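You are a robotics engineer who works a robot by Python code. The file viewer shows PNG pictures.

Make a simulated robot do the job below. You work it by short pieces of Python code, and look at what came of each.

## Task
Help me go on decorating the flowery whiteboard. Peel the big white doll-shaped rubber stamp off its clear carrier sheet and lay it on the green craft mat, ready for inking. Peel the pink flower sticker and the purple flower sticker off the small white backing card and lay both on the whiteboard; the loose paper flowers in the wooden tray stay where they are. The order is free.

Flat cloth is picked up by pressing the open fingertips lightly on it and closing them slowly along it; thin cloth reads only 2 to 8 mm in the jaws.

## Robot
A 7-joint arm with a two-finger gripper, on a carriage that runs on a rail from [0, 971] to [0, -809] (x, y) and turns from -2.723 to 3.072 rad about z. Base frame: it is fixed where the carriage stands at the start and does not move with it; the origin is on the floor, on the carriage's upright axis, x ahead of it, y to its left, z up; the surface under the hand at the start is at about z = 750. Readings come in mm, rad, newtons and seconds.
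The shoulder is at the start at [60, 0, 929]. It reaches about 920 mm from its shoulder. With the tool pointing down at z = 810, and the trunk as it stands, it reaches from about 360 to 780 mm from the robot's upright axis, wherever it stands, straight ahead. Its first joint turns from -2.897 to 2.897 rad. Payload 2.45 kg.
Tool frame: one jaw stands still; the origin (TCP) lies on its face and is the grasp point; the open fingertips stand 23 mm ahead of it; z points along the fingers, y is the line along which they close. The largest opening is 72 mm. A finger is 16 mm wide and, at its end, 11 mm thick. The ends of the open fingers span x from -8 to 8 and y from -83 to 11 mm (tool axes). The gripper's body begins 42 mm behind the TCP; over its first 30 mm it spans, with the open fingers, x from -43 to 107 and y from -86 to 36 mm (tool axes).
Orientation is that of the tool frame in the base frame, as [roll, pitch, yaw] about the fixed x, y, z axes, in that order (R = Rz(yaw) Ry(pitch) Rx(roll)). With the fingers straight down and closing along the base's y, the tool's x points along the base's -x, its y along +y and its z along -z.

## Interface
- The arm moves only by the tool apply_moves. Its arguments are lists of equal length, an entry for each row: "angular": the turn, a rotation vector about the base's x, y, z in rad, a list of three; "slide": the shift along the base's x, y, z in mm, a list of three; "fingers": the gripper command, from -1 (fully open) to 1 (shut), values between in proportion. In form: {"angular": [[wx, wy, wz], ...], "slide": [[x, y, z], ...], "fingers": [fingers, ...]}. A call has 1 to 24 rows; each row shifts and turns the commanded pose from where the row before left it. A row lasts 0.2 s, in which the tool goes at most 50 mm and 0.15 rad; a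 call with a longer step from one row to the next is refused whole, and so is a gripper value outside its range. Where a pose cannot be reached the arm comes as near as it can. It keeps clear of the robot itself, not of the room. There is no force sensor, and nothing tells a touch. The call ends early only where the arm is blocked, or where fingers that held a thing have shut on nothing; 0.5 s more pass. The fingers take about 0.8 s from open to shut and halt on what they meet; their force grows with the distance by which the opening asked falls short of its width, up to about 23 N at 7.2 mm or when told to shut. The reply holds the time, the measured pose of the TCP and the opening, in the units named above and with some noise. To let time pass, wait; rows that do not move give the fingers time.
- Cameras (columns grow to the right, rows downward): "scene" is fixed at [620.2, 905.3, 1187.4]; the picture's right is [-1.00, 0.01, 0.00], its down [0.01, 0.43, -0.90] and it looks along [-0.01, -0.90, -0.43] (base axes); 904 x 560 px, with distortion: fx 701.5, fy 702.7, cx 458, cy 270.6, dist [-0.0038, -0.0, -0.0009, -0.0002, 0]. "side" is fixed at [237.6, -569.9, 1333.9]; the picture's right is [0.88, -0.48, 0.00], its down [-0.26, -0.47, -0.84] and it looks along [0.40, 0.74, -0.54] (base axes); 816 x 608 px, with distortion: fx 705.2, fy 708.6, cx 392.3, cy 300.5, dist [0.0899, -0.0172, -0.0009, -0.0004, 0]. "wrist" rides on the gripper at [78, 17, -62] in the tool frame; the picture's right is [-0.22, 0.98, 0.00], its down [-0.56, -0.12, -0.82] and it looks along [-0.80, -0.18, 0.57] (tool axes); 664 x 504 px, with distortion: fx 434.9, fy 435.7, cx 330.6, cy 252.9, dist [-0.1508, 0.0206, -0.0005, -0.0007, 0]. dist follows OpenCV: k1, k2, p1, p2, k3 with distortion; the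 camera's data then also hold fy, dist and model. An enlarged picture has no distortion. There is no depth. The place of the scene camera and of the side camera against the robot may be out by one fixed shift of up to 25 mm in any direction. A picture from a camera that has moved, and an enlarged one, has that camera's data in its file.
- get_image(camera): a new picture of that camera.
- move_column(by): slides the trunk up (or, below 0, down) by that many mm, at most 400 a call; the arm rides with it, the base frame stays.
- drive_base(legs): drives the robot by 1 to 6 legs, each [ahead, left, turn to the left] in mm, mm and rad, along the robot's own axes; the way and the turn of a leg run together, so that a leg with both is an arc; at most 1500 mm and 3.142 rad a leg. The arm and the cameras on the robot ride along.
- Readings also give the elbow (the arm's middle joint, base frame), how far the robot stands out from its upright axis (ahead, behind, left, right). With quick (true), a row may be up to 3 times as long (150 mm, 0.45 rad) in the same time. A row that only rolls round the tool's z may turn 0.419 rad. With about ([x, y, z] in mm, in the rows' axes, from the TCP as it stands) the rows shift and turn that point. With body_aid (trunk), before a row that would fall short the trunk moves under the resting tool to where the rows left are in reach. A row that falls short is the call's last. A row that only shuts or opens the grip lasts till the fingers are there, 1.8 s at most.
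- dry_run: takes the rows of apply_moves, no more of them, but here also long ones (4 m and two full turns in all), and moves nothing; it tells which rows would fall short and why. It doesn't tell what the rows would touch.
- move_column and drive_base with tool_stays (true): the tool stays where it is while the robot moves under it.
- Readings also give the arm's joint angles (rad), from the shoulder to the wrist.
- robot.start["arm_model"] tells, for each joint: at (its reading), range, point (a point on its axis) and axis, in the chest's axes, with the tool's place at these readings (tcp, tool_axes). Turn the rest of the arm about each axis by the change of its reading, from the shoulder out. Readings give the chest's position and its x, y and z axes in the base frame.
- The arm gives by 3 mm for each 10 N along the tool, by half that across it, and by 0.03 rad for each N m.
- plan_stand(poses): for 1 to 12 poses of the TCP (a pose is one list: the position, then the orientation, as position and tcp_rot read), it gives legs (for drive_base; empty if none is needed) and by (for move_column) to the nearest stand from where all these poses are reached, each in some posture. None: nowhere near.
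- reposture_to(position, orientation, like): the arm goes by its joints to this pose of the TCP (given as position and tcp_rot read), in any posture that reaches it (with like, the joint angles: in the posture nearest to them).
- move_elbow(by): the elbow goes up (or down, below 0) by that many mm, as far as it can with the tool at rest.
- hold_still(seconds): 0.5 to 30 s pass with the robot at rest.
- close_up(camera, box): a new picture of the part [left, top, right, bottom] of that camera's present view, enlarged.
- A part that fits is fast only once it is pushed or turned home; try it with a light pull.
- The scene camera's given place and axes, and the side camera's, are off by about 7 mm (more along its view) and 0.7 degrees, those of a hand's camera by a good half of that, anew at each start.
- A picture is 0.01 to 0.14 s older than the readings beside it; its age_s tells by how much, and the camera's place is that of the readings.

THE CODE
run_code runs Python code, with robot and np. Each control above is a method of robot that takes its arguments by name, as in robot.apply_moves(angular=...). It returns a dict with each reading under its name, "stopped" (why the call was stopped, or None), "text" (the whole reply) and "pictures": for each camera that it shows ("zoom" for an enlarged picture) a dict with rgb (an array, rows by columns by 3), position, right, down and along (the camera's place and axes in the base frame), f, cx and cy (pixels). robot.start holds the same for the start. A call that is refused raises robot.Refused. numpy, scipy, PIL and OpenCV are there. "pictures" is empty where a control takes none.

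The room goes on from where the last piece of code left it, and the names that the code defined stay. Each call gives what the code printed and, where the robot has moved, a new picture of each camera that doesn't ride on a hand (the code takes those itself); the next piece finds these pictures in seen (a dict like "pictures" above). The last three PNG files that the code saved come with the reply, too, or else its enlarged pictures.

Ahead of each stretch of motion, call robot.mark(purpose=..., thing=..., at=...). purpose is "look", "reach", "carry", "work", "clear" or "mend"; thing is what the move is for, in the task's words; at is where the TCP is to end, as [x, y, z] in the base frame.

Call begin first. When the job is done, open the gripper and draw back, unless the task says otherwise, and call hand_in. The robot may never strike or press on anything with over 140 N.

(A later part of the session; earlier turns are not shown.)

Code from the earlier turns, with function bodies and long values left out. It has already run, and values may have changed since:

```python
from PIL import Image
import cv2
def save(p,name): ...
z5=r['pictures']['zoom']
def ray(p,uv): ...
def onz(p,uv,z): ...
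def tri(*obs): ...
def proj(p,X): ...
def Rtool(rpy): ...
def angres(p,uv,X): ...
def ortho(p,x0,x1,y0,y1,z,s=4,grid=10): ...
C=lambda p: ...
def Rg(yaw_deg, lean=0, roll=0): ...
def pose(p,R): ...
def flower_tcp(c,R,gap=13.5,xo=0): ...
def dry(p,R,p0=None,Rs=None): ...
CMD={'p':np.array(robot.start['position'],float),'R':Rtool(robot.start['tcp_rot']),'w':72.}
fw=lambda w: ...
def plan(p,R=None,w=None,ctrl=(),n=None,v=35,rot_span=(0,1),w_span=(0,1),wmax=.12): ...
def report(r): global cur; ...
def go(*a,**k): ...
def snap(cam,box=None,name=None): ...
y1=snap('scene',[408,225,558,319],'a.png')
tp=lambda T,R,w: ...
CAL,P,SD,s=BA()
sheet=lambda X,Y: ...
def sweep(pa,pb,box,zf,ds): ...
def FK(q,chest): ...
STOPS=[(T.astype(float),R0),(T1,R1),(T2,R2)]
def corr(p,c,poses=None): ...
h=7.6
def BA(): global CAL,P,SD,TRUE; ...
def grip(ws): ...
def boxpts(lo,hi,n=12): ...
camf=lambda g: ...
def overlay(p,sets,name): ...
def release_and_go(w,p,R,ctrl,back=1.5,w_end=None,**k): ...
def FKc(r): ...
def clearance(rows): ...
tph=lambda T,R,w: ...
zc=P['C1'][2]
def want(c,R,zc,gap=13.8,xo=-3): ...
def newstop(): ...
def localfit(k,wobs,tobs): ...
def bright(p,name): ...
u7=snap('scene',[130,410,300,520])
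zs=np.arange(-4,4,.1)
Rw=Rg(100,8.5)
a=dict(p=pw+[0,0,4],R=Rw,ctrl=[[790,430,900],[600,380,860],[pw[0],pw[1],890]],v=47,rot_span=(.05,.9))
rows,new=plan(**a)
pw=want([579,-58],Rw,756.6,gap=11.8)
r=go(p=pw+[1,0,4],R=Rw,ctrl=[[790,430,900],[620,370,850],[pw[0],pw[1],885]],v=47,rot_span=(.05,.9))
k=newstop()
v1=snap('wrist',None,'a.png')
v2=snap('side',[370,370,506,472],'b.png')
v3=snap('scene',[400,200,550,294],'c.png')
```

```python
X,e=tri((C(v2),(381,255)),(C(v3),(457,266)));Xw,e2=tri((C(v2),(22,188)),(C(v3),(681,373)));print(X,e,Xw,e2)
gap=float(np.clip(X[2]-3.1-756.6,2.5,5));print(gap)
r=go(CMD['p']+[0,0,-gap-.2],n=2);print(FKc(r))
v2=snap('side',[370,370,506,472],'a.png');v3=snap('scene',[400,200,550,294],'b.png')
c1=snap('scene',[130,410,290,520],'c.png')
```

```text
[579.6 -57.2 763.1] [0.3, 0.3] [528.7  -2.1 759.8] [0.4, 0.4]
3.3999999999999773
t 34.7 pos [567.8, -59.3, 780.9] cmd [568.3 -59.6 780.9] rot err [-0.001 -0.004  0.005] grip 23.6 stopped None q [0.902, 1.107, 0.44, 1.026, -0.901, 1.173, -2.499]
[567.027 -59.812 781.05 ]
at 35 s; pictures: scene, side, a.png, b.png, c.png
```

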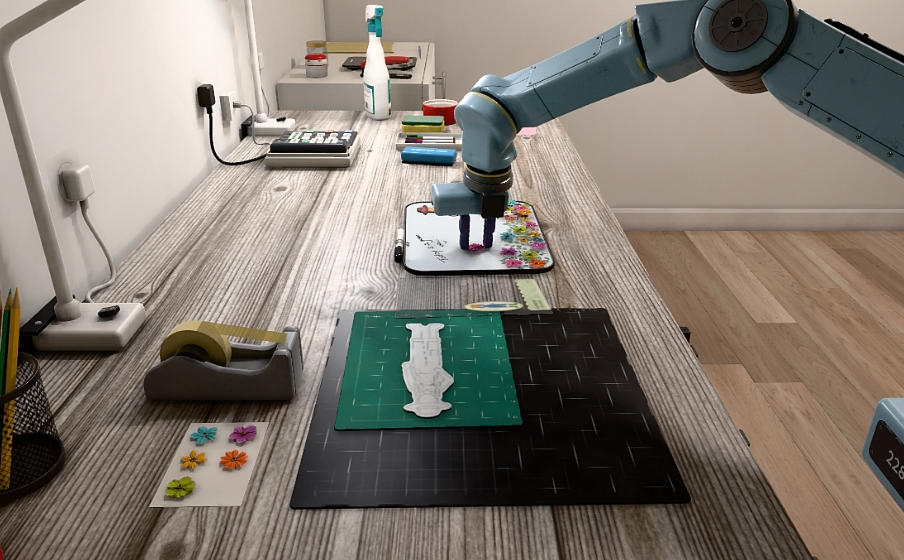

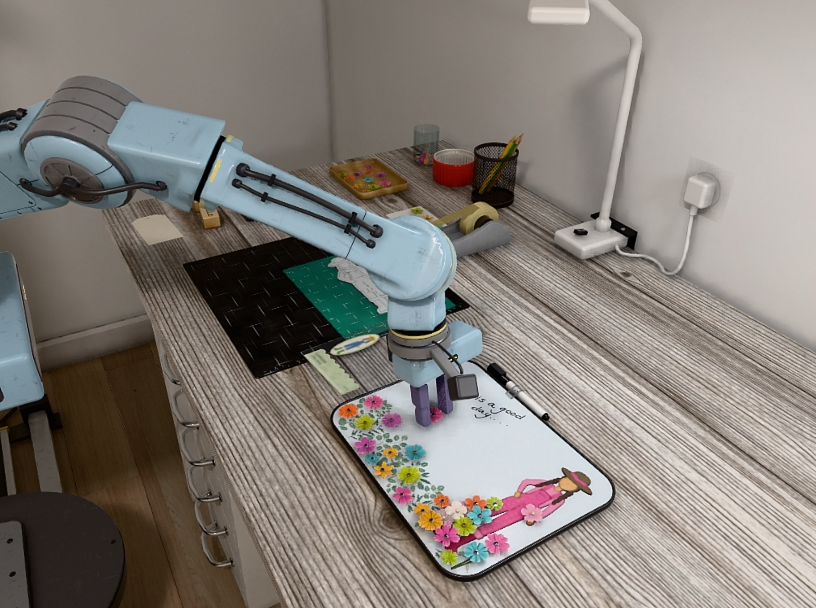

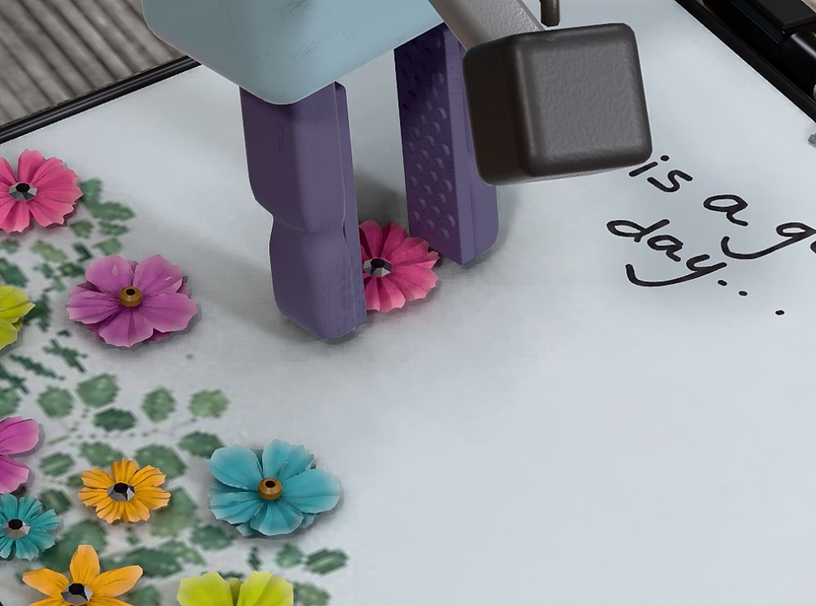

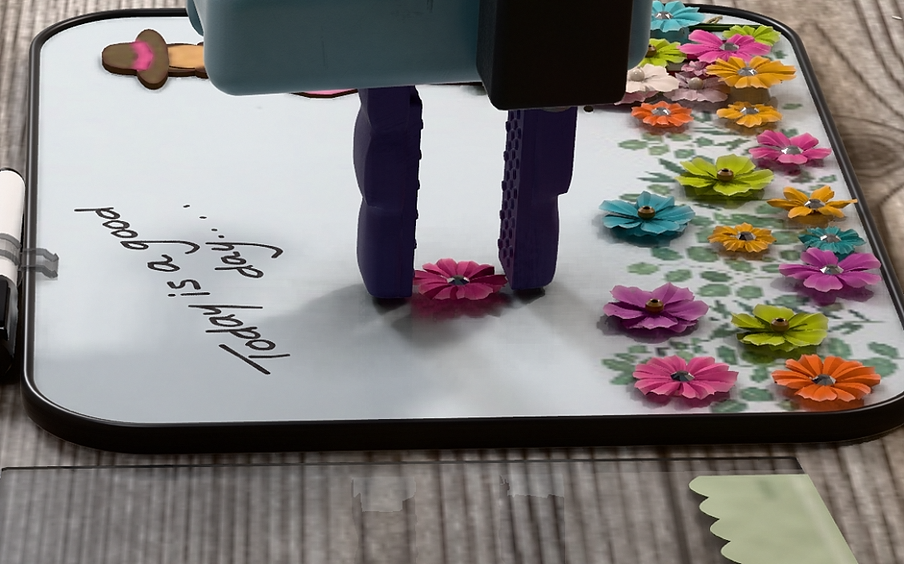

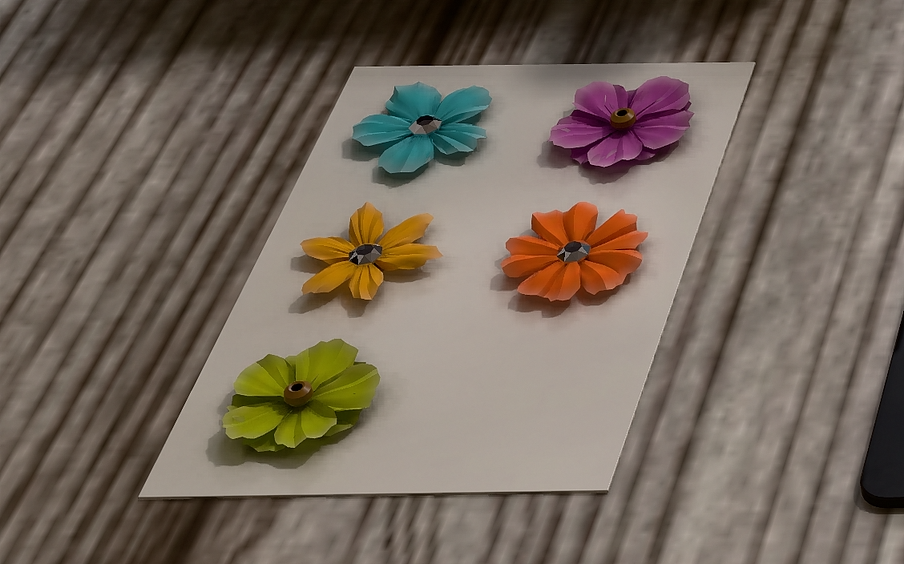

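```python
Q={n:onz(C(c1),uv,P[n][2]) for n,uv in (('purple',(623,112)),('blue',(425,120)),('orange',(573,246)),('yellow',(366,249)),('green',(297,387)),('C1',(607,490)),('C2',(139,497)),('C3',(354,67)),('C4',(755,62)))}
for n in Q: print(n,Q[n].round(1),(Q[n]-P[n]).round(1))
Rf2=Rg(135,9)
pp=want(Q['purple'],Rf2,zc,gap=13.8);print(pp)
p0=CMD['p'].copy()
ctrl=[p0+[0,0,110],[620,350,850],[pp[0]-10,pp[1]+10,910]]
rows,new=plan(pp+[1,0,12],Rf2,ctrl=ctrl,v=47,rot_span=(.1,.9));cl=clearance(rows);print(len(cl),cl)
if min(cl)>20:
    robot.mark(purpose='clear',thing='pink flower sticker',at=(p0+[-1,0,20]).round(0).tolist())
    dd=CMD['R'][:,1]*1.5;dd[2]=0
    r=robot.apply_moves(angular=[[0,0,0]]*4,slide=[[0,0,0],(dd+[0,0,1]).tolist(),[0,0,7],[0,0,12]],fingers=[fw(30)]*4)
    CMD['p']=p0+dd+[0,0,20];CMD['w']=30;report(r)
    a=dict(p=pp+[1,0,12],R=Rf2,ctrl=[p0+[0,20,110]]+ctrl[1:],v=47,rot_span=(.05,.9))
    rows,new=plan(**a);cl=clearance(rows);t=robot.dry_run(**rows)['text'];print(cl,t)
    if min(cl)>20 and 'every row' in t:
        robot.mark(purpose='reach',thing='purple flower sticker',at=pp.round(0).tolist())
        r=go(**a);print(FKc(r));k=newstop()
        u6=snap('wrist',[75,30,475,330],'a.png');u6['k']=k
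        for n in Q: print(n,proj(C(u6),Q[n]))
        u7=snap('scene',[170,380,310,470]);bright(u7,'b.png');print(proj(C(u7),tph(*STOPS[k],30.3)))
        u2=snap('side',[375,160,511,262],'c.png')
```

```text
purple [810.7 363.8 755.3] [-0.3 -2.3  0. ]
blue [846.6 364.8 754.3] [-0.2 -1.5  0. ]
orange [810.2 398.9 754.2] [-0.8 -2.3  0. ]
yellow [845.9 399.5 754.2] [-0.9 -1.3 -0. ]
green [845.5 434.4 755.2] [-1.2 -1.5  0. ]
C1 [789.9 453.4 750.9] [-1.6 -2.2  0. ]
C2 [864.4 454.6 750.9] [-1.4 -1.1  0. ]
C3 [866.7 345.  750.9] [-0.1 -1.3  0. ]
C4 [791.8 343.7 750.9] [ 0.1 -2.5  0. ]
[800.478 354.523 774.78 ]
19 [299, 297, 286, 266, 238, 207, 175, 146, 124, 103, 76, 56, 42, 37, 28, 31, 31, 30, 27]
t 36.4 pos [564.8, -59.2, 799.6] cmd [566.8 -59.9 800.9] rot err [-0.    -0.004 -0.002] grip 29.5 stopped None q [0.902, 1.079, 0.44, 1.026, -0.895, 1.206, -2.513]
[301, 295, 279, 255, 225, 193, 161, 135, 113, 83, 62, 44, 40, 29, 30, 31, 30, 27] every row is in reach
t 40.4 pos [799.1, 355.2, 787.6] cmd [801.5 354.5 786.8] rot err [0.001 0.    0.001] grip 29.5 stopped None q [0.161, 1.293, 0.501, 0.574, -1.047, 1.473, -2.653]
[800.206 356.143 787.121]
purple [[360.533 208.752]]
blue [[171.307 106.181]]
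orange [[288.675 322.695]]
yellow [[124.774 250.09 ]]
green [[ 87.679 356.242]]
C1 [[279.161 463.038]]
C2 [[ -2.17  361.417]]
C3 [[ 80.641 -94.773]]
C4 [[505.583 165.644]]
[[567.534 258.032]
 [512.786 201.69 ]
 [383.067 350.645]
 [329.073 291.39 ]]
at 40 s; pictures: scene, side, a.png, b.png, c.png
```

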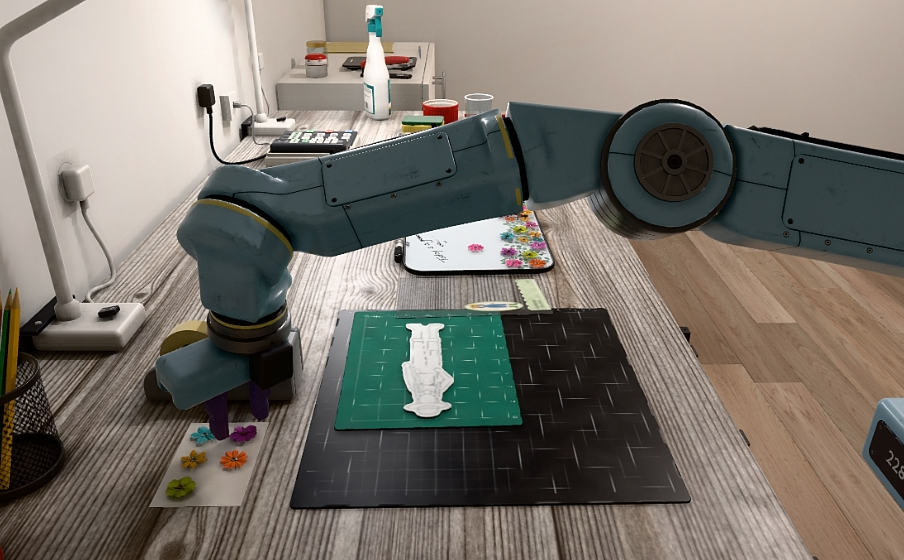

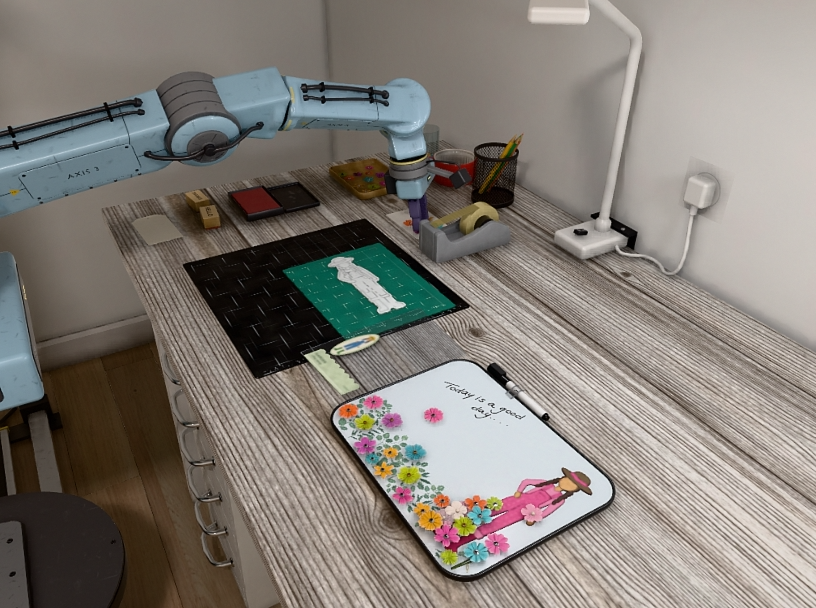

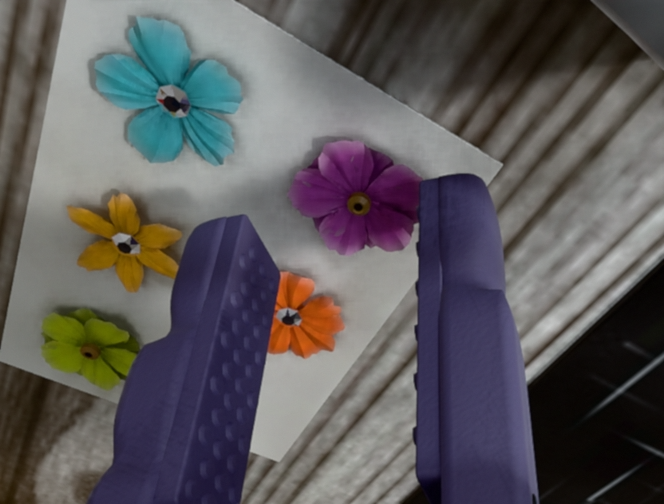

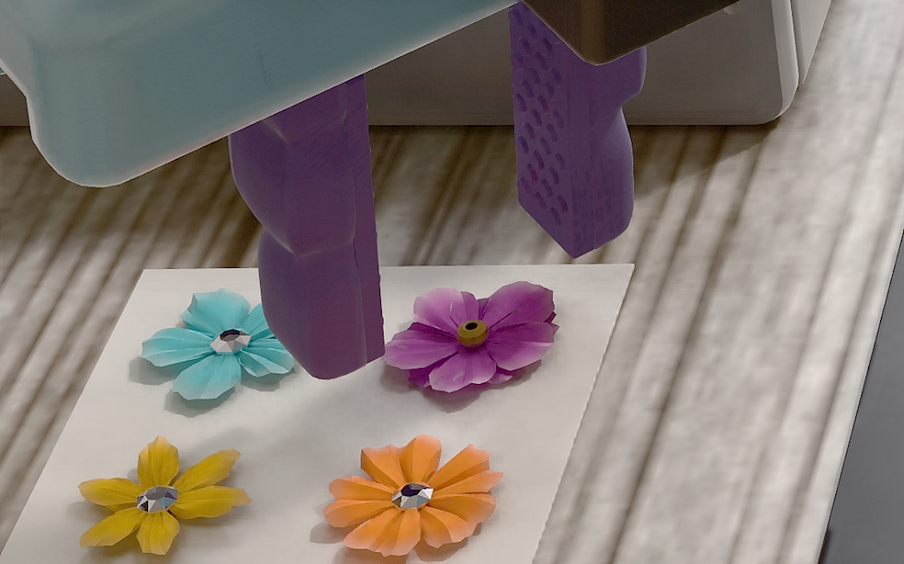

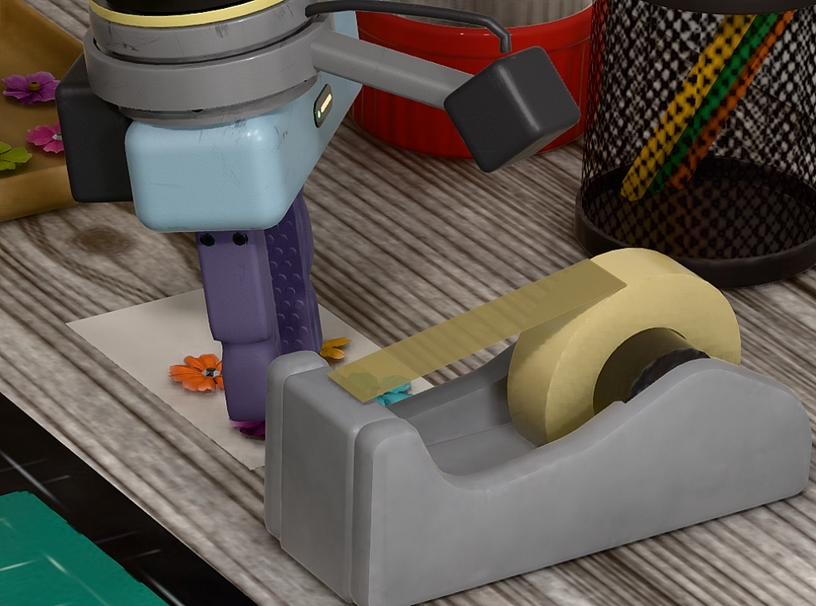

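```python
Tt,Rt=localfit(k,[(u6,(358,206),Q['purple']),(u6,(171,104),Q['blue']),(u6,(288,320),Q['orange']),(u6,(124,247),Q['yellow']),(u6,(87,354),Q['green']),(u6,(279,461),Q['C1']),(u6,(502,164),Q['C4'])],
 [(u7,(573,260),[-h,0.5,23]),(u7,(518,202),[h,0.5,23]),(u7,(384,355),[-h,-30.1,23])])
d=want(Q['purple'],Rt,zc,gap=13.6)-Tt;print(Tt,d)
im=ortho(u6,780,865,335,420,zc+3.2,s=8)
for y0,y1_ in((0,11),(-29.5,-40.5)):
    pts=np.array([Tt+d+Rt@[x,y,21] for x,y in((-8,y0),(8,y0),(8,y1_),(-8,y1_))])
    cv2.polylines(im,[np.c_[(420-pts[:,1])*8,(865-pts[:,0])*8].astype(np.int32)],True,(0,255,0),1)
Image.fromarray(im).save('a.png')
```

```text
[-0.388  0.37  -0.038  0.001 -0.    -0.   ] [-0.5  0.5 -0.   0.3 -0.  -0.1  0.8  0.2 -0.7 -0.4 -0.1  0.5 -0.3  0.5
 -0.3  0.3 -0.2  0.4  1.6 -0.5 -0.2 -0.5 -0.1  0.   0.7 -1.1]
[799.265 356.041 787.322] [  1.364  -1.421 -12.562]
at 40 s; pictures: a.png
```

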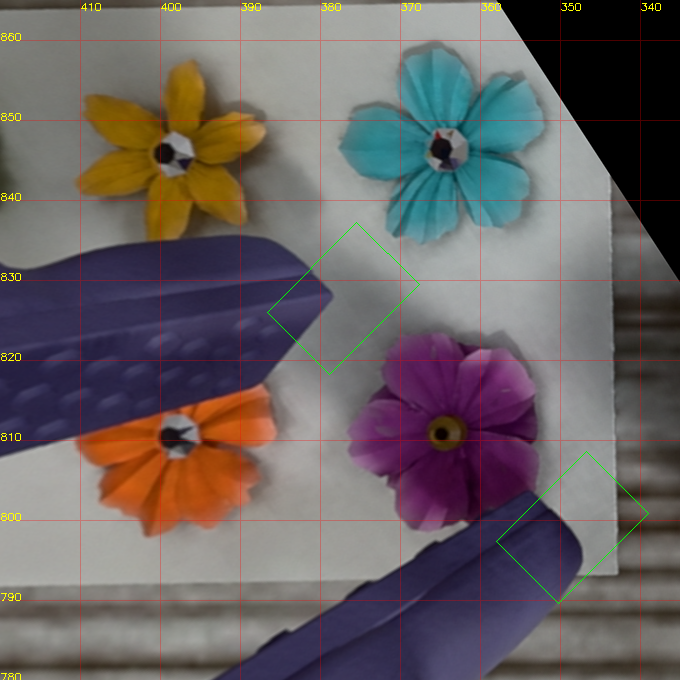

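```python
d=want(Q['purple'],Rt,zc,gap=13.6,xo=-1.7)-Tt;print(d)
r=go(CMD['p']+d,ctrl=[CMD['p']+[d[0],d[1],-3]],n=5);print(FKc(r));k=newstop()
u6=snap('wrist',[75,30,475,330],'a.png');u6['k']=k
for n in Q: print(n,proj(C(u6),Q[n]))
u7=snap('scene',[170,385,310,475]);bright(u7,'b.png');print(proj(C(u7),tph(*STOPS[k],30.3)))
u2=snap('side',[375,160,511,262],'c.png')
```

```text
[  0.456  -0.513 -12.562]
t 41.6 pos [800.7, 352.5, 773.7] cmd [801.9 354.  774.2] rot err [ 0.001  0.    -0.002] grip 29.5 stopped None q [0.166, 1.307, 0.501, 0.583, -1.044, 1.447, -2.641]
[799.933 353.67  774.535]
purple [[348.912 262.269]]
blue [[144.993 158.979]]
orange [[275.483 373.594]]
yellow [[100.725 302.156]]
green [[ 65.575 406.192]]
C1 [[269.156 507.473]]
C2 [[-27.053 409.029]]
C3 [[ 41.179 -48.155]]
C4 [[502.971 217.312]]
[[577.627 286.707]
 [523.631 230.253]
 [395.725 379.704]
 [342.471 320.364]]
at 42 s; pictures: scene, side, a.png, b.png, c.png
```

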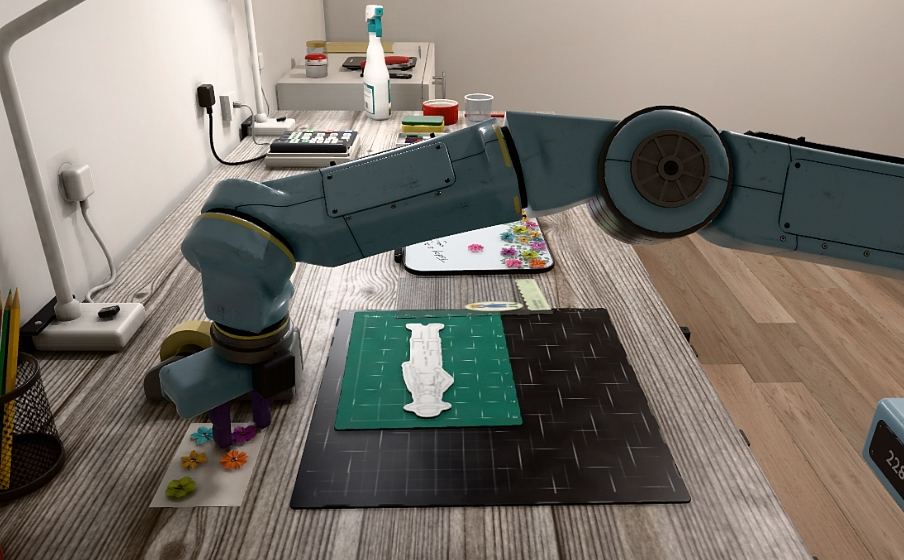

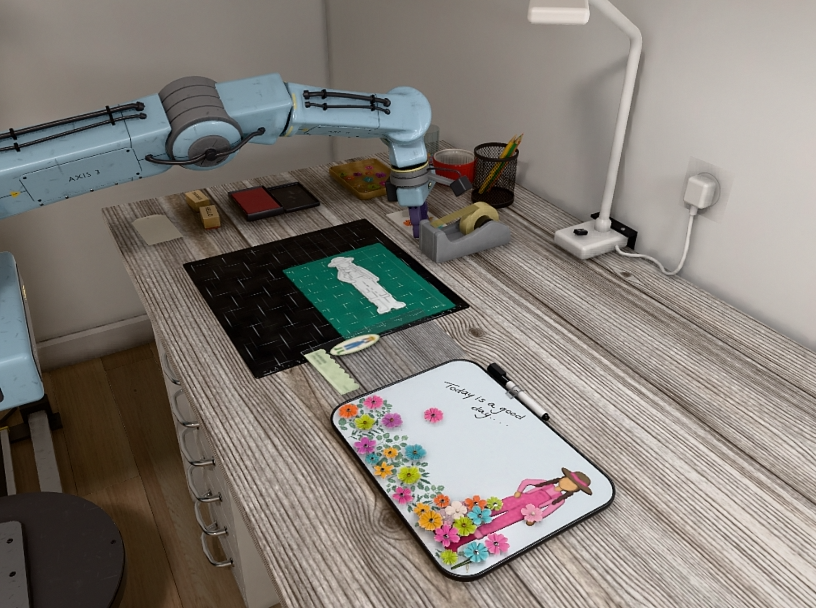

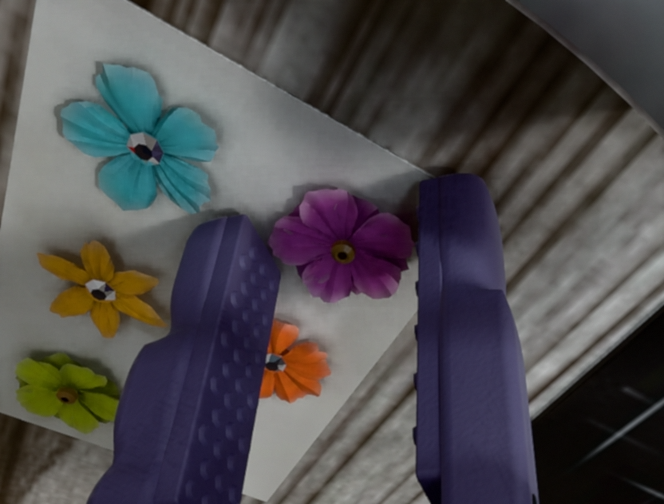

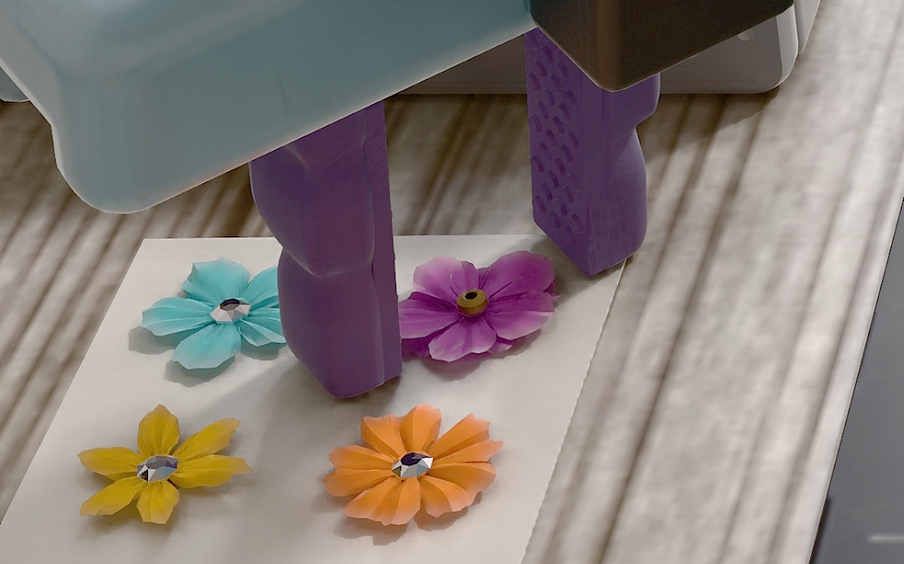

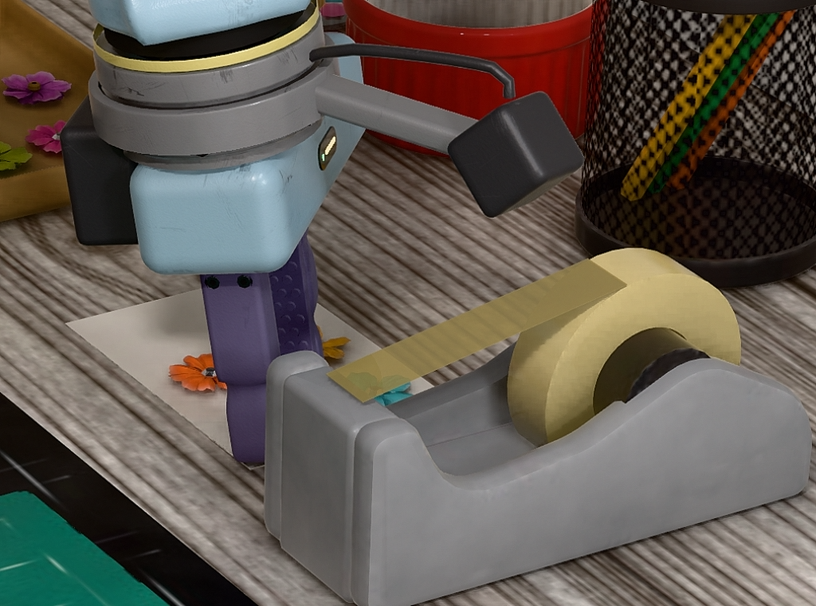

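```python
Tt,Rt=localfit(k,[(u6,(342,255),Q['purple']),(u6,(142,153),Q['blue']),(u6,(99,294),Q['yellow']),(u6,(65,398),Q['green']),(u6,(266,502),Q['C1'])],
 [(u7,(588,277),[-h,0.5,23]),(u7,(534,220),[h,0.5,23]),(u7,(402,374),[-h,-30.1,23])])
print(Tt,want(Q['purple'],Rt,zc,gap=13.6,xo=-1.7)-Tt)
r=grip([20])
if r['grip_width']>21.5:
    robot.mark(purpose='work',thing='purple flower sticker',at=[799,355,783])
    r=go(CMD['p']+[-1.4,1.4,9],Rg(135,14),n=5);print(FKc(r))
u8=snap('wrist',[75,30,475,330],'a.png')
u7=snap('scene',[130,390,310,520]);bright(u7,'b.png')
```

```text
[-1.04  -0.082  1.368  0.001 -0.    -0.   ] [-1.3 -0.1  1.7  0.4 -0.2 -0.   1.2  0.1 -0.3 -0.7 -0.5  0.7 -0.8  0.9
  0.3 -0.  -0.5  0.2 -0.6  0.4  0.3 -0.9]
[799.277 353.003 775.485] [ 0.422  2.542 -0.729]
t 42.4 pos [800.8, 352.7, 773.6] cmd [801.9 354.  774.2] rot err [ 0.    -0.003 -0.002] grip 22.9 stopped None q [0.168, 1.306, 0.503, 0.586, -1.042, 1.442, -2.637]
t 43.7 pos [799.1, 354.6, 781.9] cmd [800.5 355.4 783.2] rot err [ 0.001  0.003 -0.002] grip 22.9 stopped None q [0.175, 1.241, 0.483, 0.73, -1.066, 1.312, -2.499]
[798.937 354.807 780.671]
at 44 s; pictures: scene, side, a.png, b.png
```

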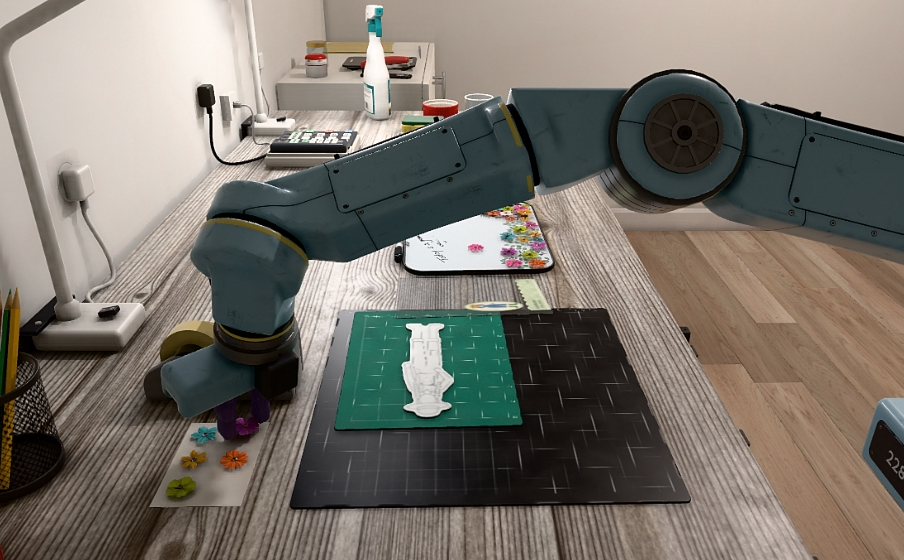

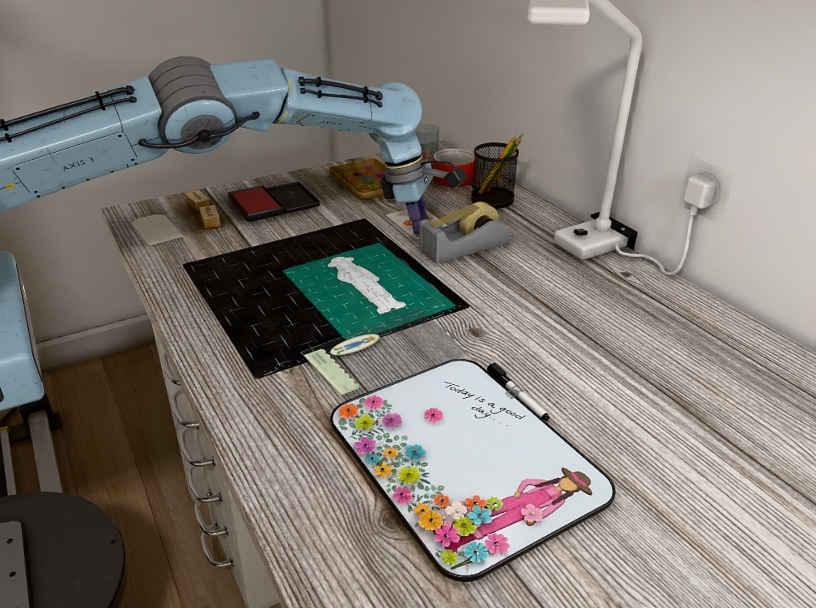

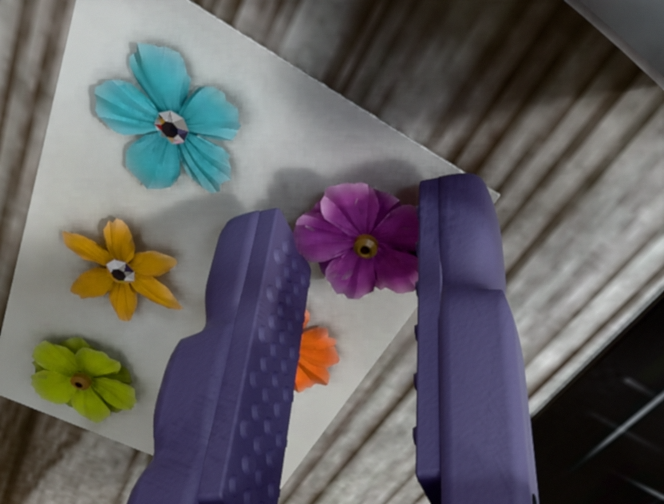

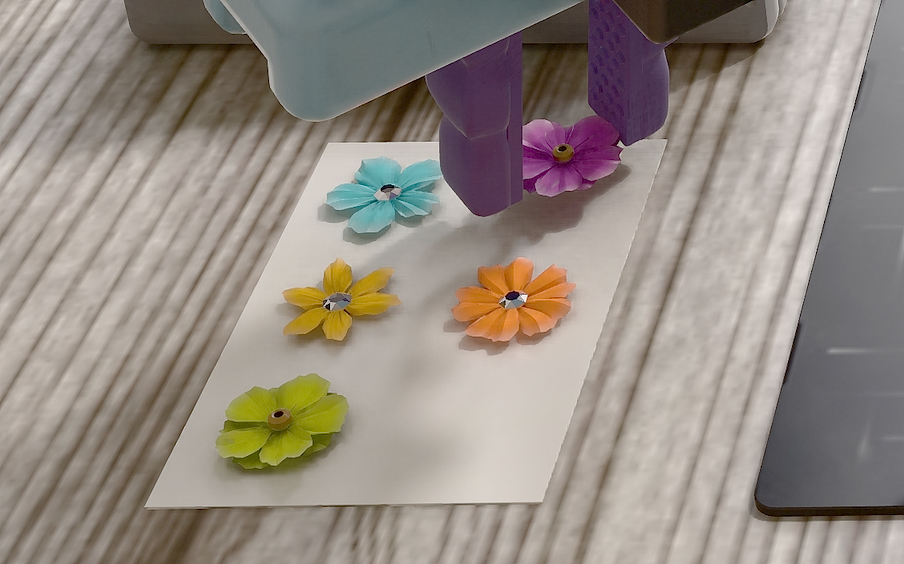

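```python
Rw2=Rg(100,9)
pw=want([579,-105],Rw2,756.6,gap=11.5,xo=-3);end=pw+[1,0,.5];print(end)
p0=CMD['p'].copy()
rows,new=plan(end+[0,0,3],Rw2,ctrl=[p0+[-10,10,130],[620,340,850],[end[0],end[1],895]],v=47,rot_span=(.1,.9))
rows['slide']+=[[0,0,-2],[0,0,-1]];rows['angular']+=[[0,0,0]]*2;rows['fingers']+=[fw(20)]*2;new['p']=end
cl=clearance(rows);t=robot.dry_run(**rows)['text'];print(cl,t);print((p0+np.cumsum(rows['slide'],0)).round(0)[-8:])
if min(cl)>20 and 'every row' in t:
    robot.mark(purpose='carry',thing='purple flower sticker',at=end.round(0).tolist())
    r=robot.apply_moves(**rows);CMD.update(new);report(r);print(FKc(r))
    v2=snap('side',[385,385,521,487],'a.png');v3=snap('scene',[400,190,550,284],'b.png');v1=snap('wrist',None,'c.png')
```

```text
[ 568.564 -106.372  781.006]
[29, 30, 30, 27, 34, 39, 52, 70, 97, 123, 145, 176, 211, 247, 280, 308, 328, 339, 341, 341, 341, 340] every row is in reach
[[ 580.  -37.  840.]
 [ 575.  -67.  829.]
 [ 571.  -89.  816.]
 [ 569. -102.  800.]
 [ 569. -106.  788.]
 [ 569. -106.  784.]
 [ 569. -106.  782.]
 [ 569. -106.  781.]]
t 48.4 pos [568.0, -107.9, 782.4] cmd [ 568.6 -106.4  781. ] rot err [0.001 0.003 0.002] grip 22.9 stopped None q [0.897, 1.213, 0.415, 0.763, -0.906, 1.316, -2.683]
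[ 566.995 -107.462  781.85 ]
at 48 s; pictures: scene, side, a.png, b.png, c.png
```

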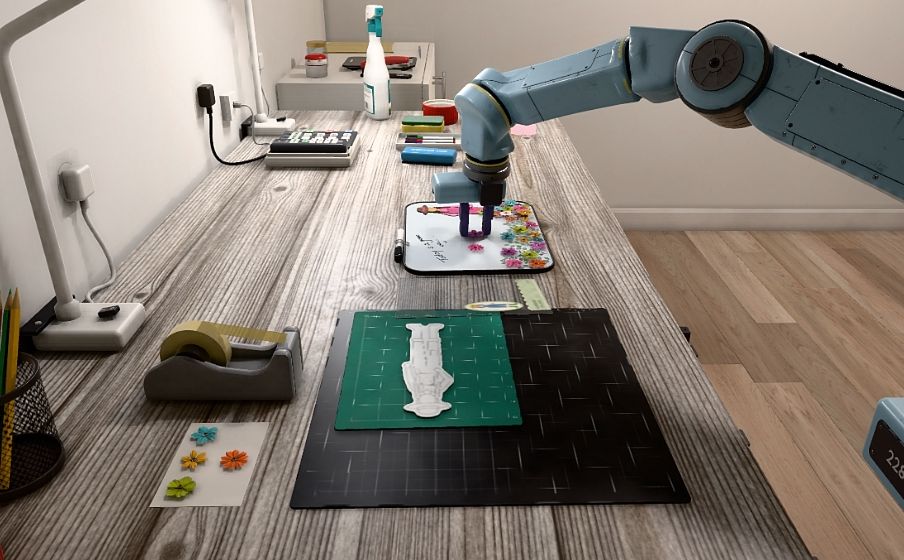

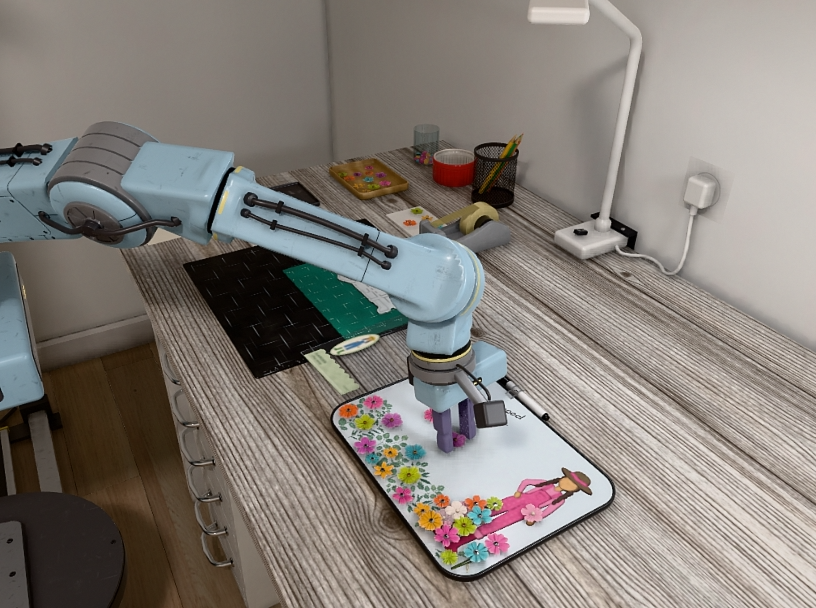

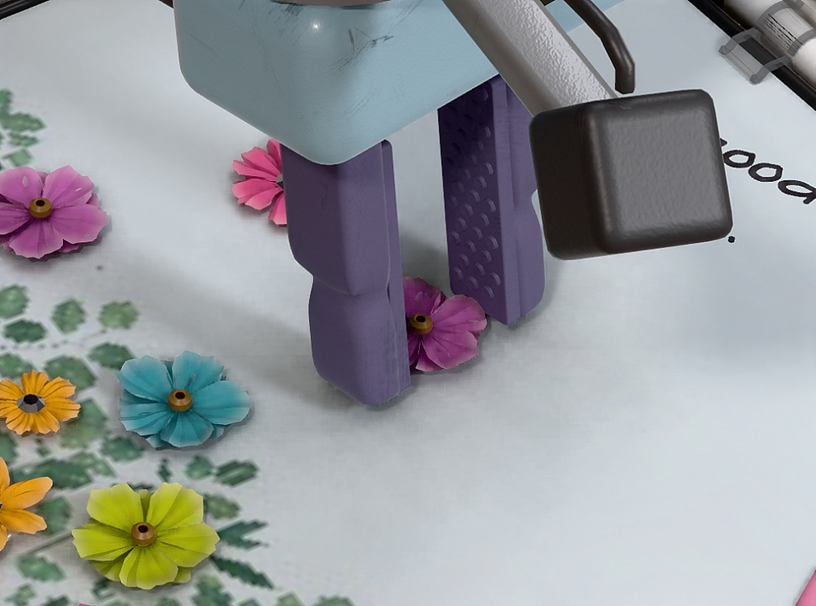

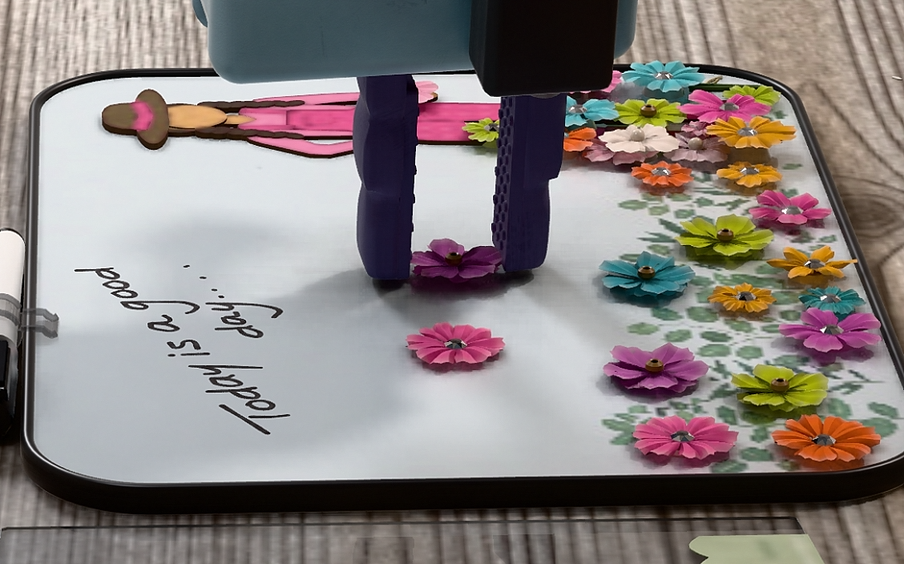

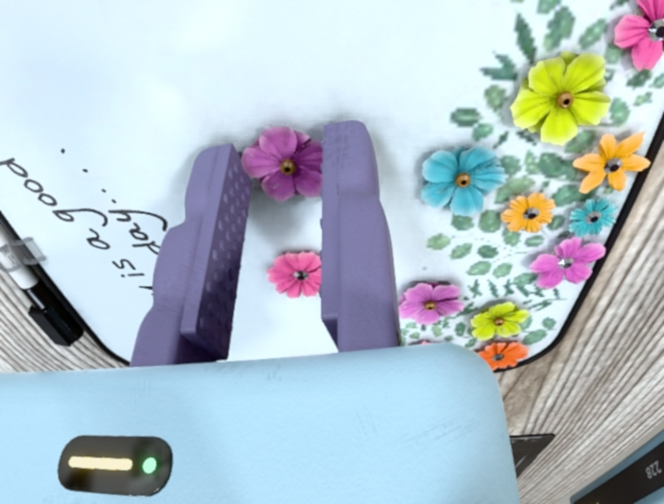

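```python
print(tri((C(v2),(421,318)),(C(v3),(455,254))))
p0=CMD['p'].copy();fin=[490,-20,930]
robot.mark(purpose='clear',thing='purple flower sticker',at=fin)
dd=CMD['R'][:,1]*1.5;dd[2]=0
pre=dict(angular=[[0,0,0]]*3,slide=[[0,0,-.8],[0,0,0],(dd+[0,0,1]).tolist()],fingers=[fw(20),fw(30),fw(30)])
CMD['p']=p0+dd+[0,0,.2];CMD['w']=30
rows,new=plan(fin,Rg(100,4),w=72,ctrl=[CMD['p']+[0,0,100]],n=9,rot_span=(.3,1),w_span=(.2,.9))
rows={k_:pre[k_]+rows[k_] for k_ in rows};t=robot.dry_run(**rows)['text'];print(t)
if 'every row' in t:
    r=robot.apply_moves(**rows);CMD.update(new);report(r)
    f1=snap('side',[310,340,630,590],'a.png');f2=snap('scene',[130,260,570,530],'b.png');f3=snap('side',[270,140,530,350],'c.png')
```

```text
(array([ 578.8, -104.5,  762.6]), [0.0, 0.0])
every row is in reach
t 51.4 pos [489.4, -20.4, 929.1] cmd [490. -20. 930.] rot err [-0.003  0.     0.003] grip 71.9 stopped None q [1.056, 0.759, 0.536, 1.3, -0.831, 1.347, -2.616]
at 51 s; pictures: scene, side, a.png, b.png, c.png
```

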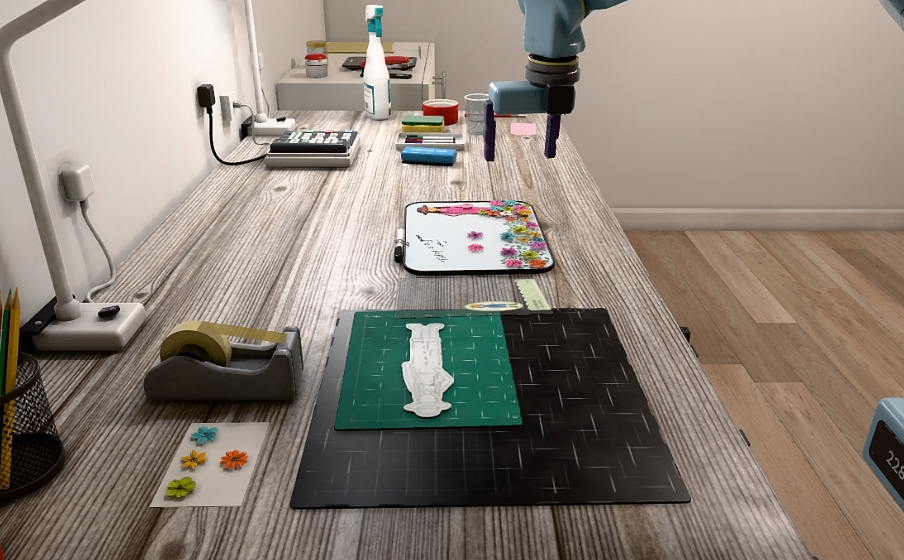

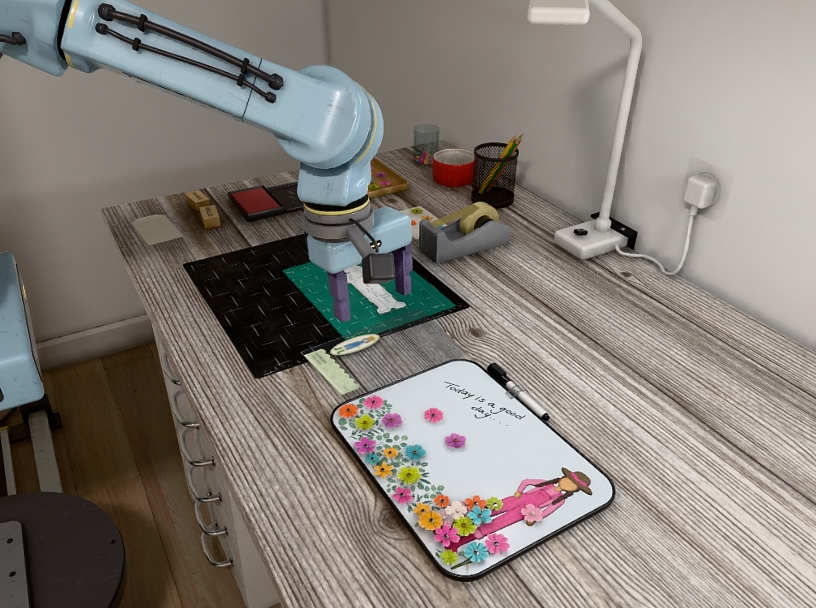

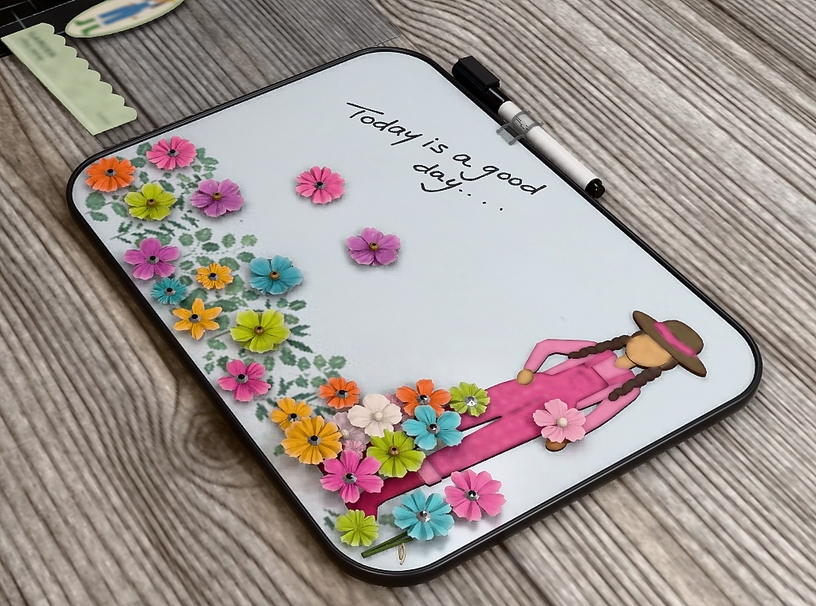

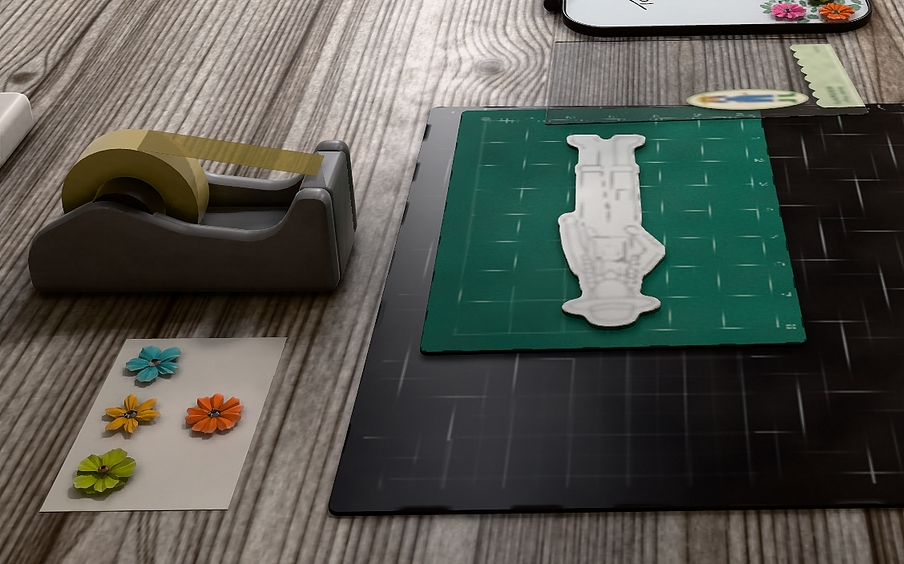

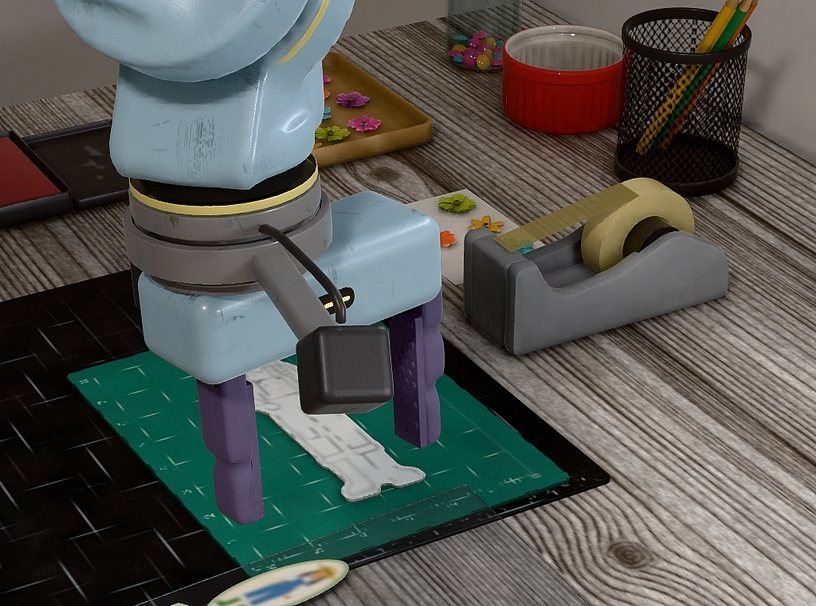

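Request:
hand_in()

```text
Handed in.
```

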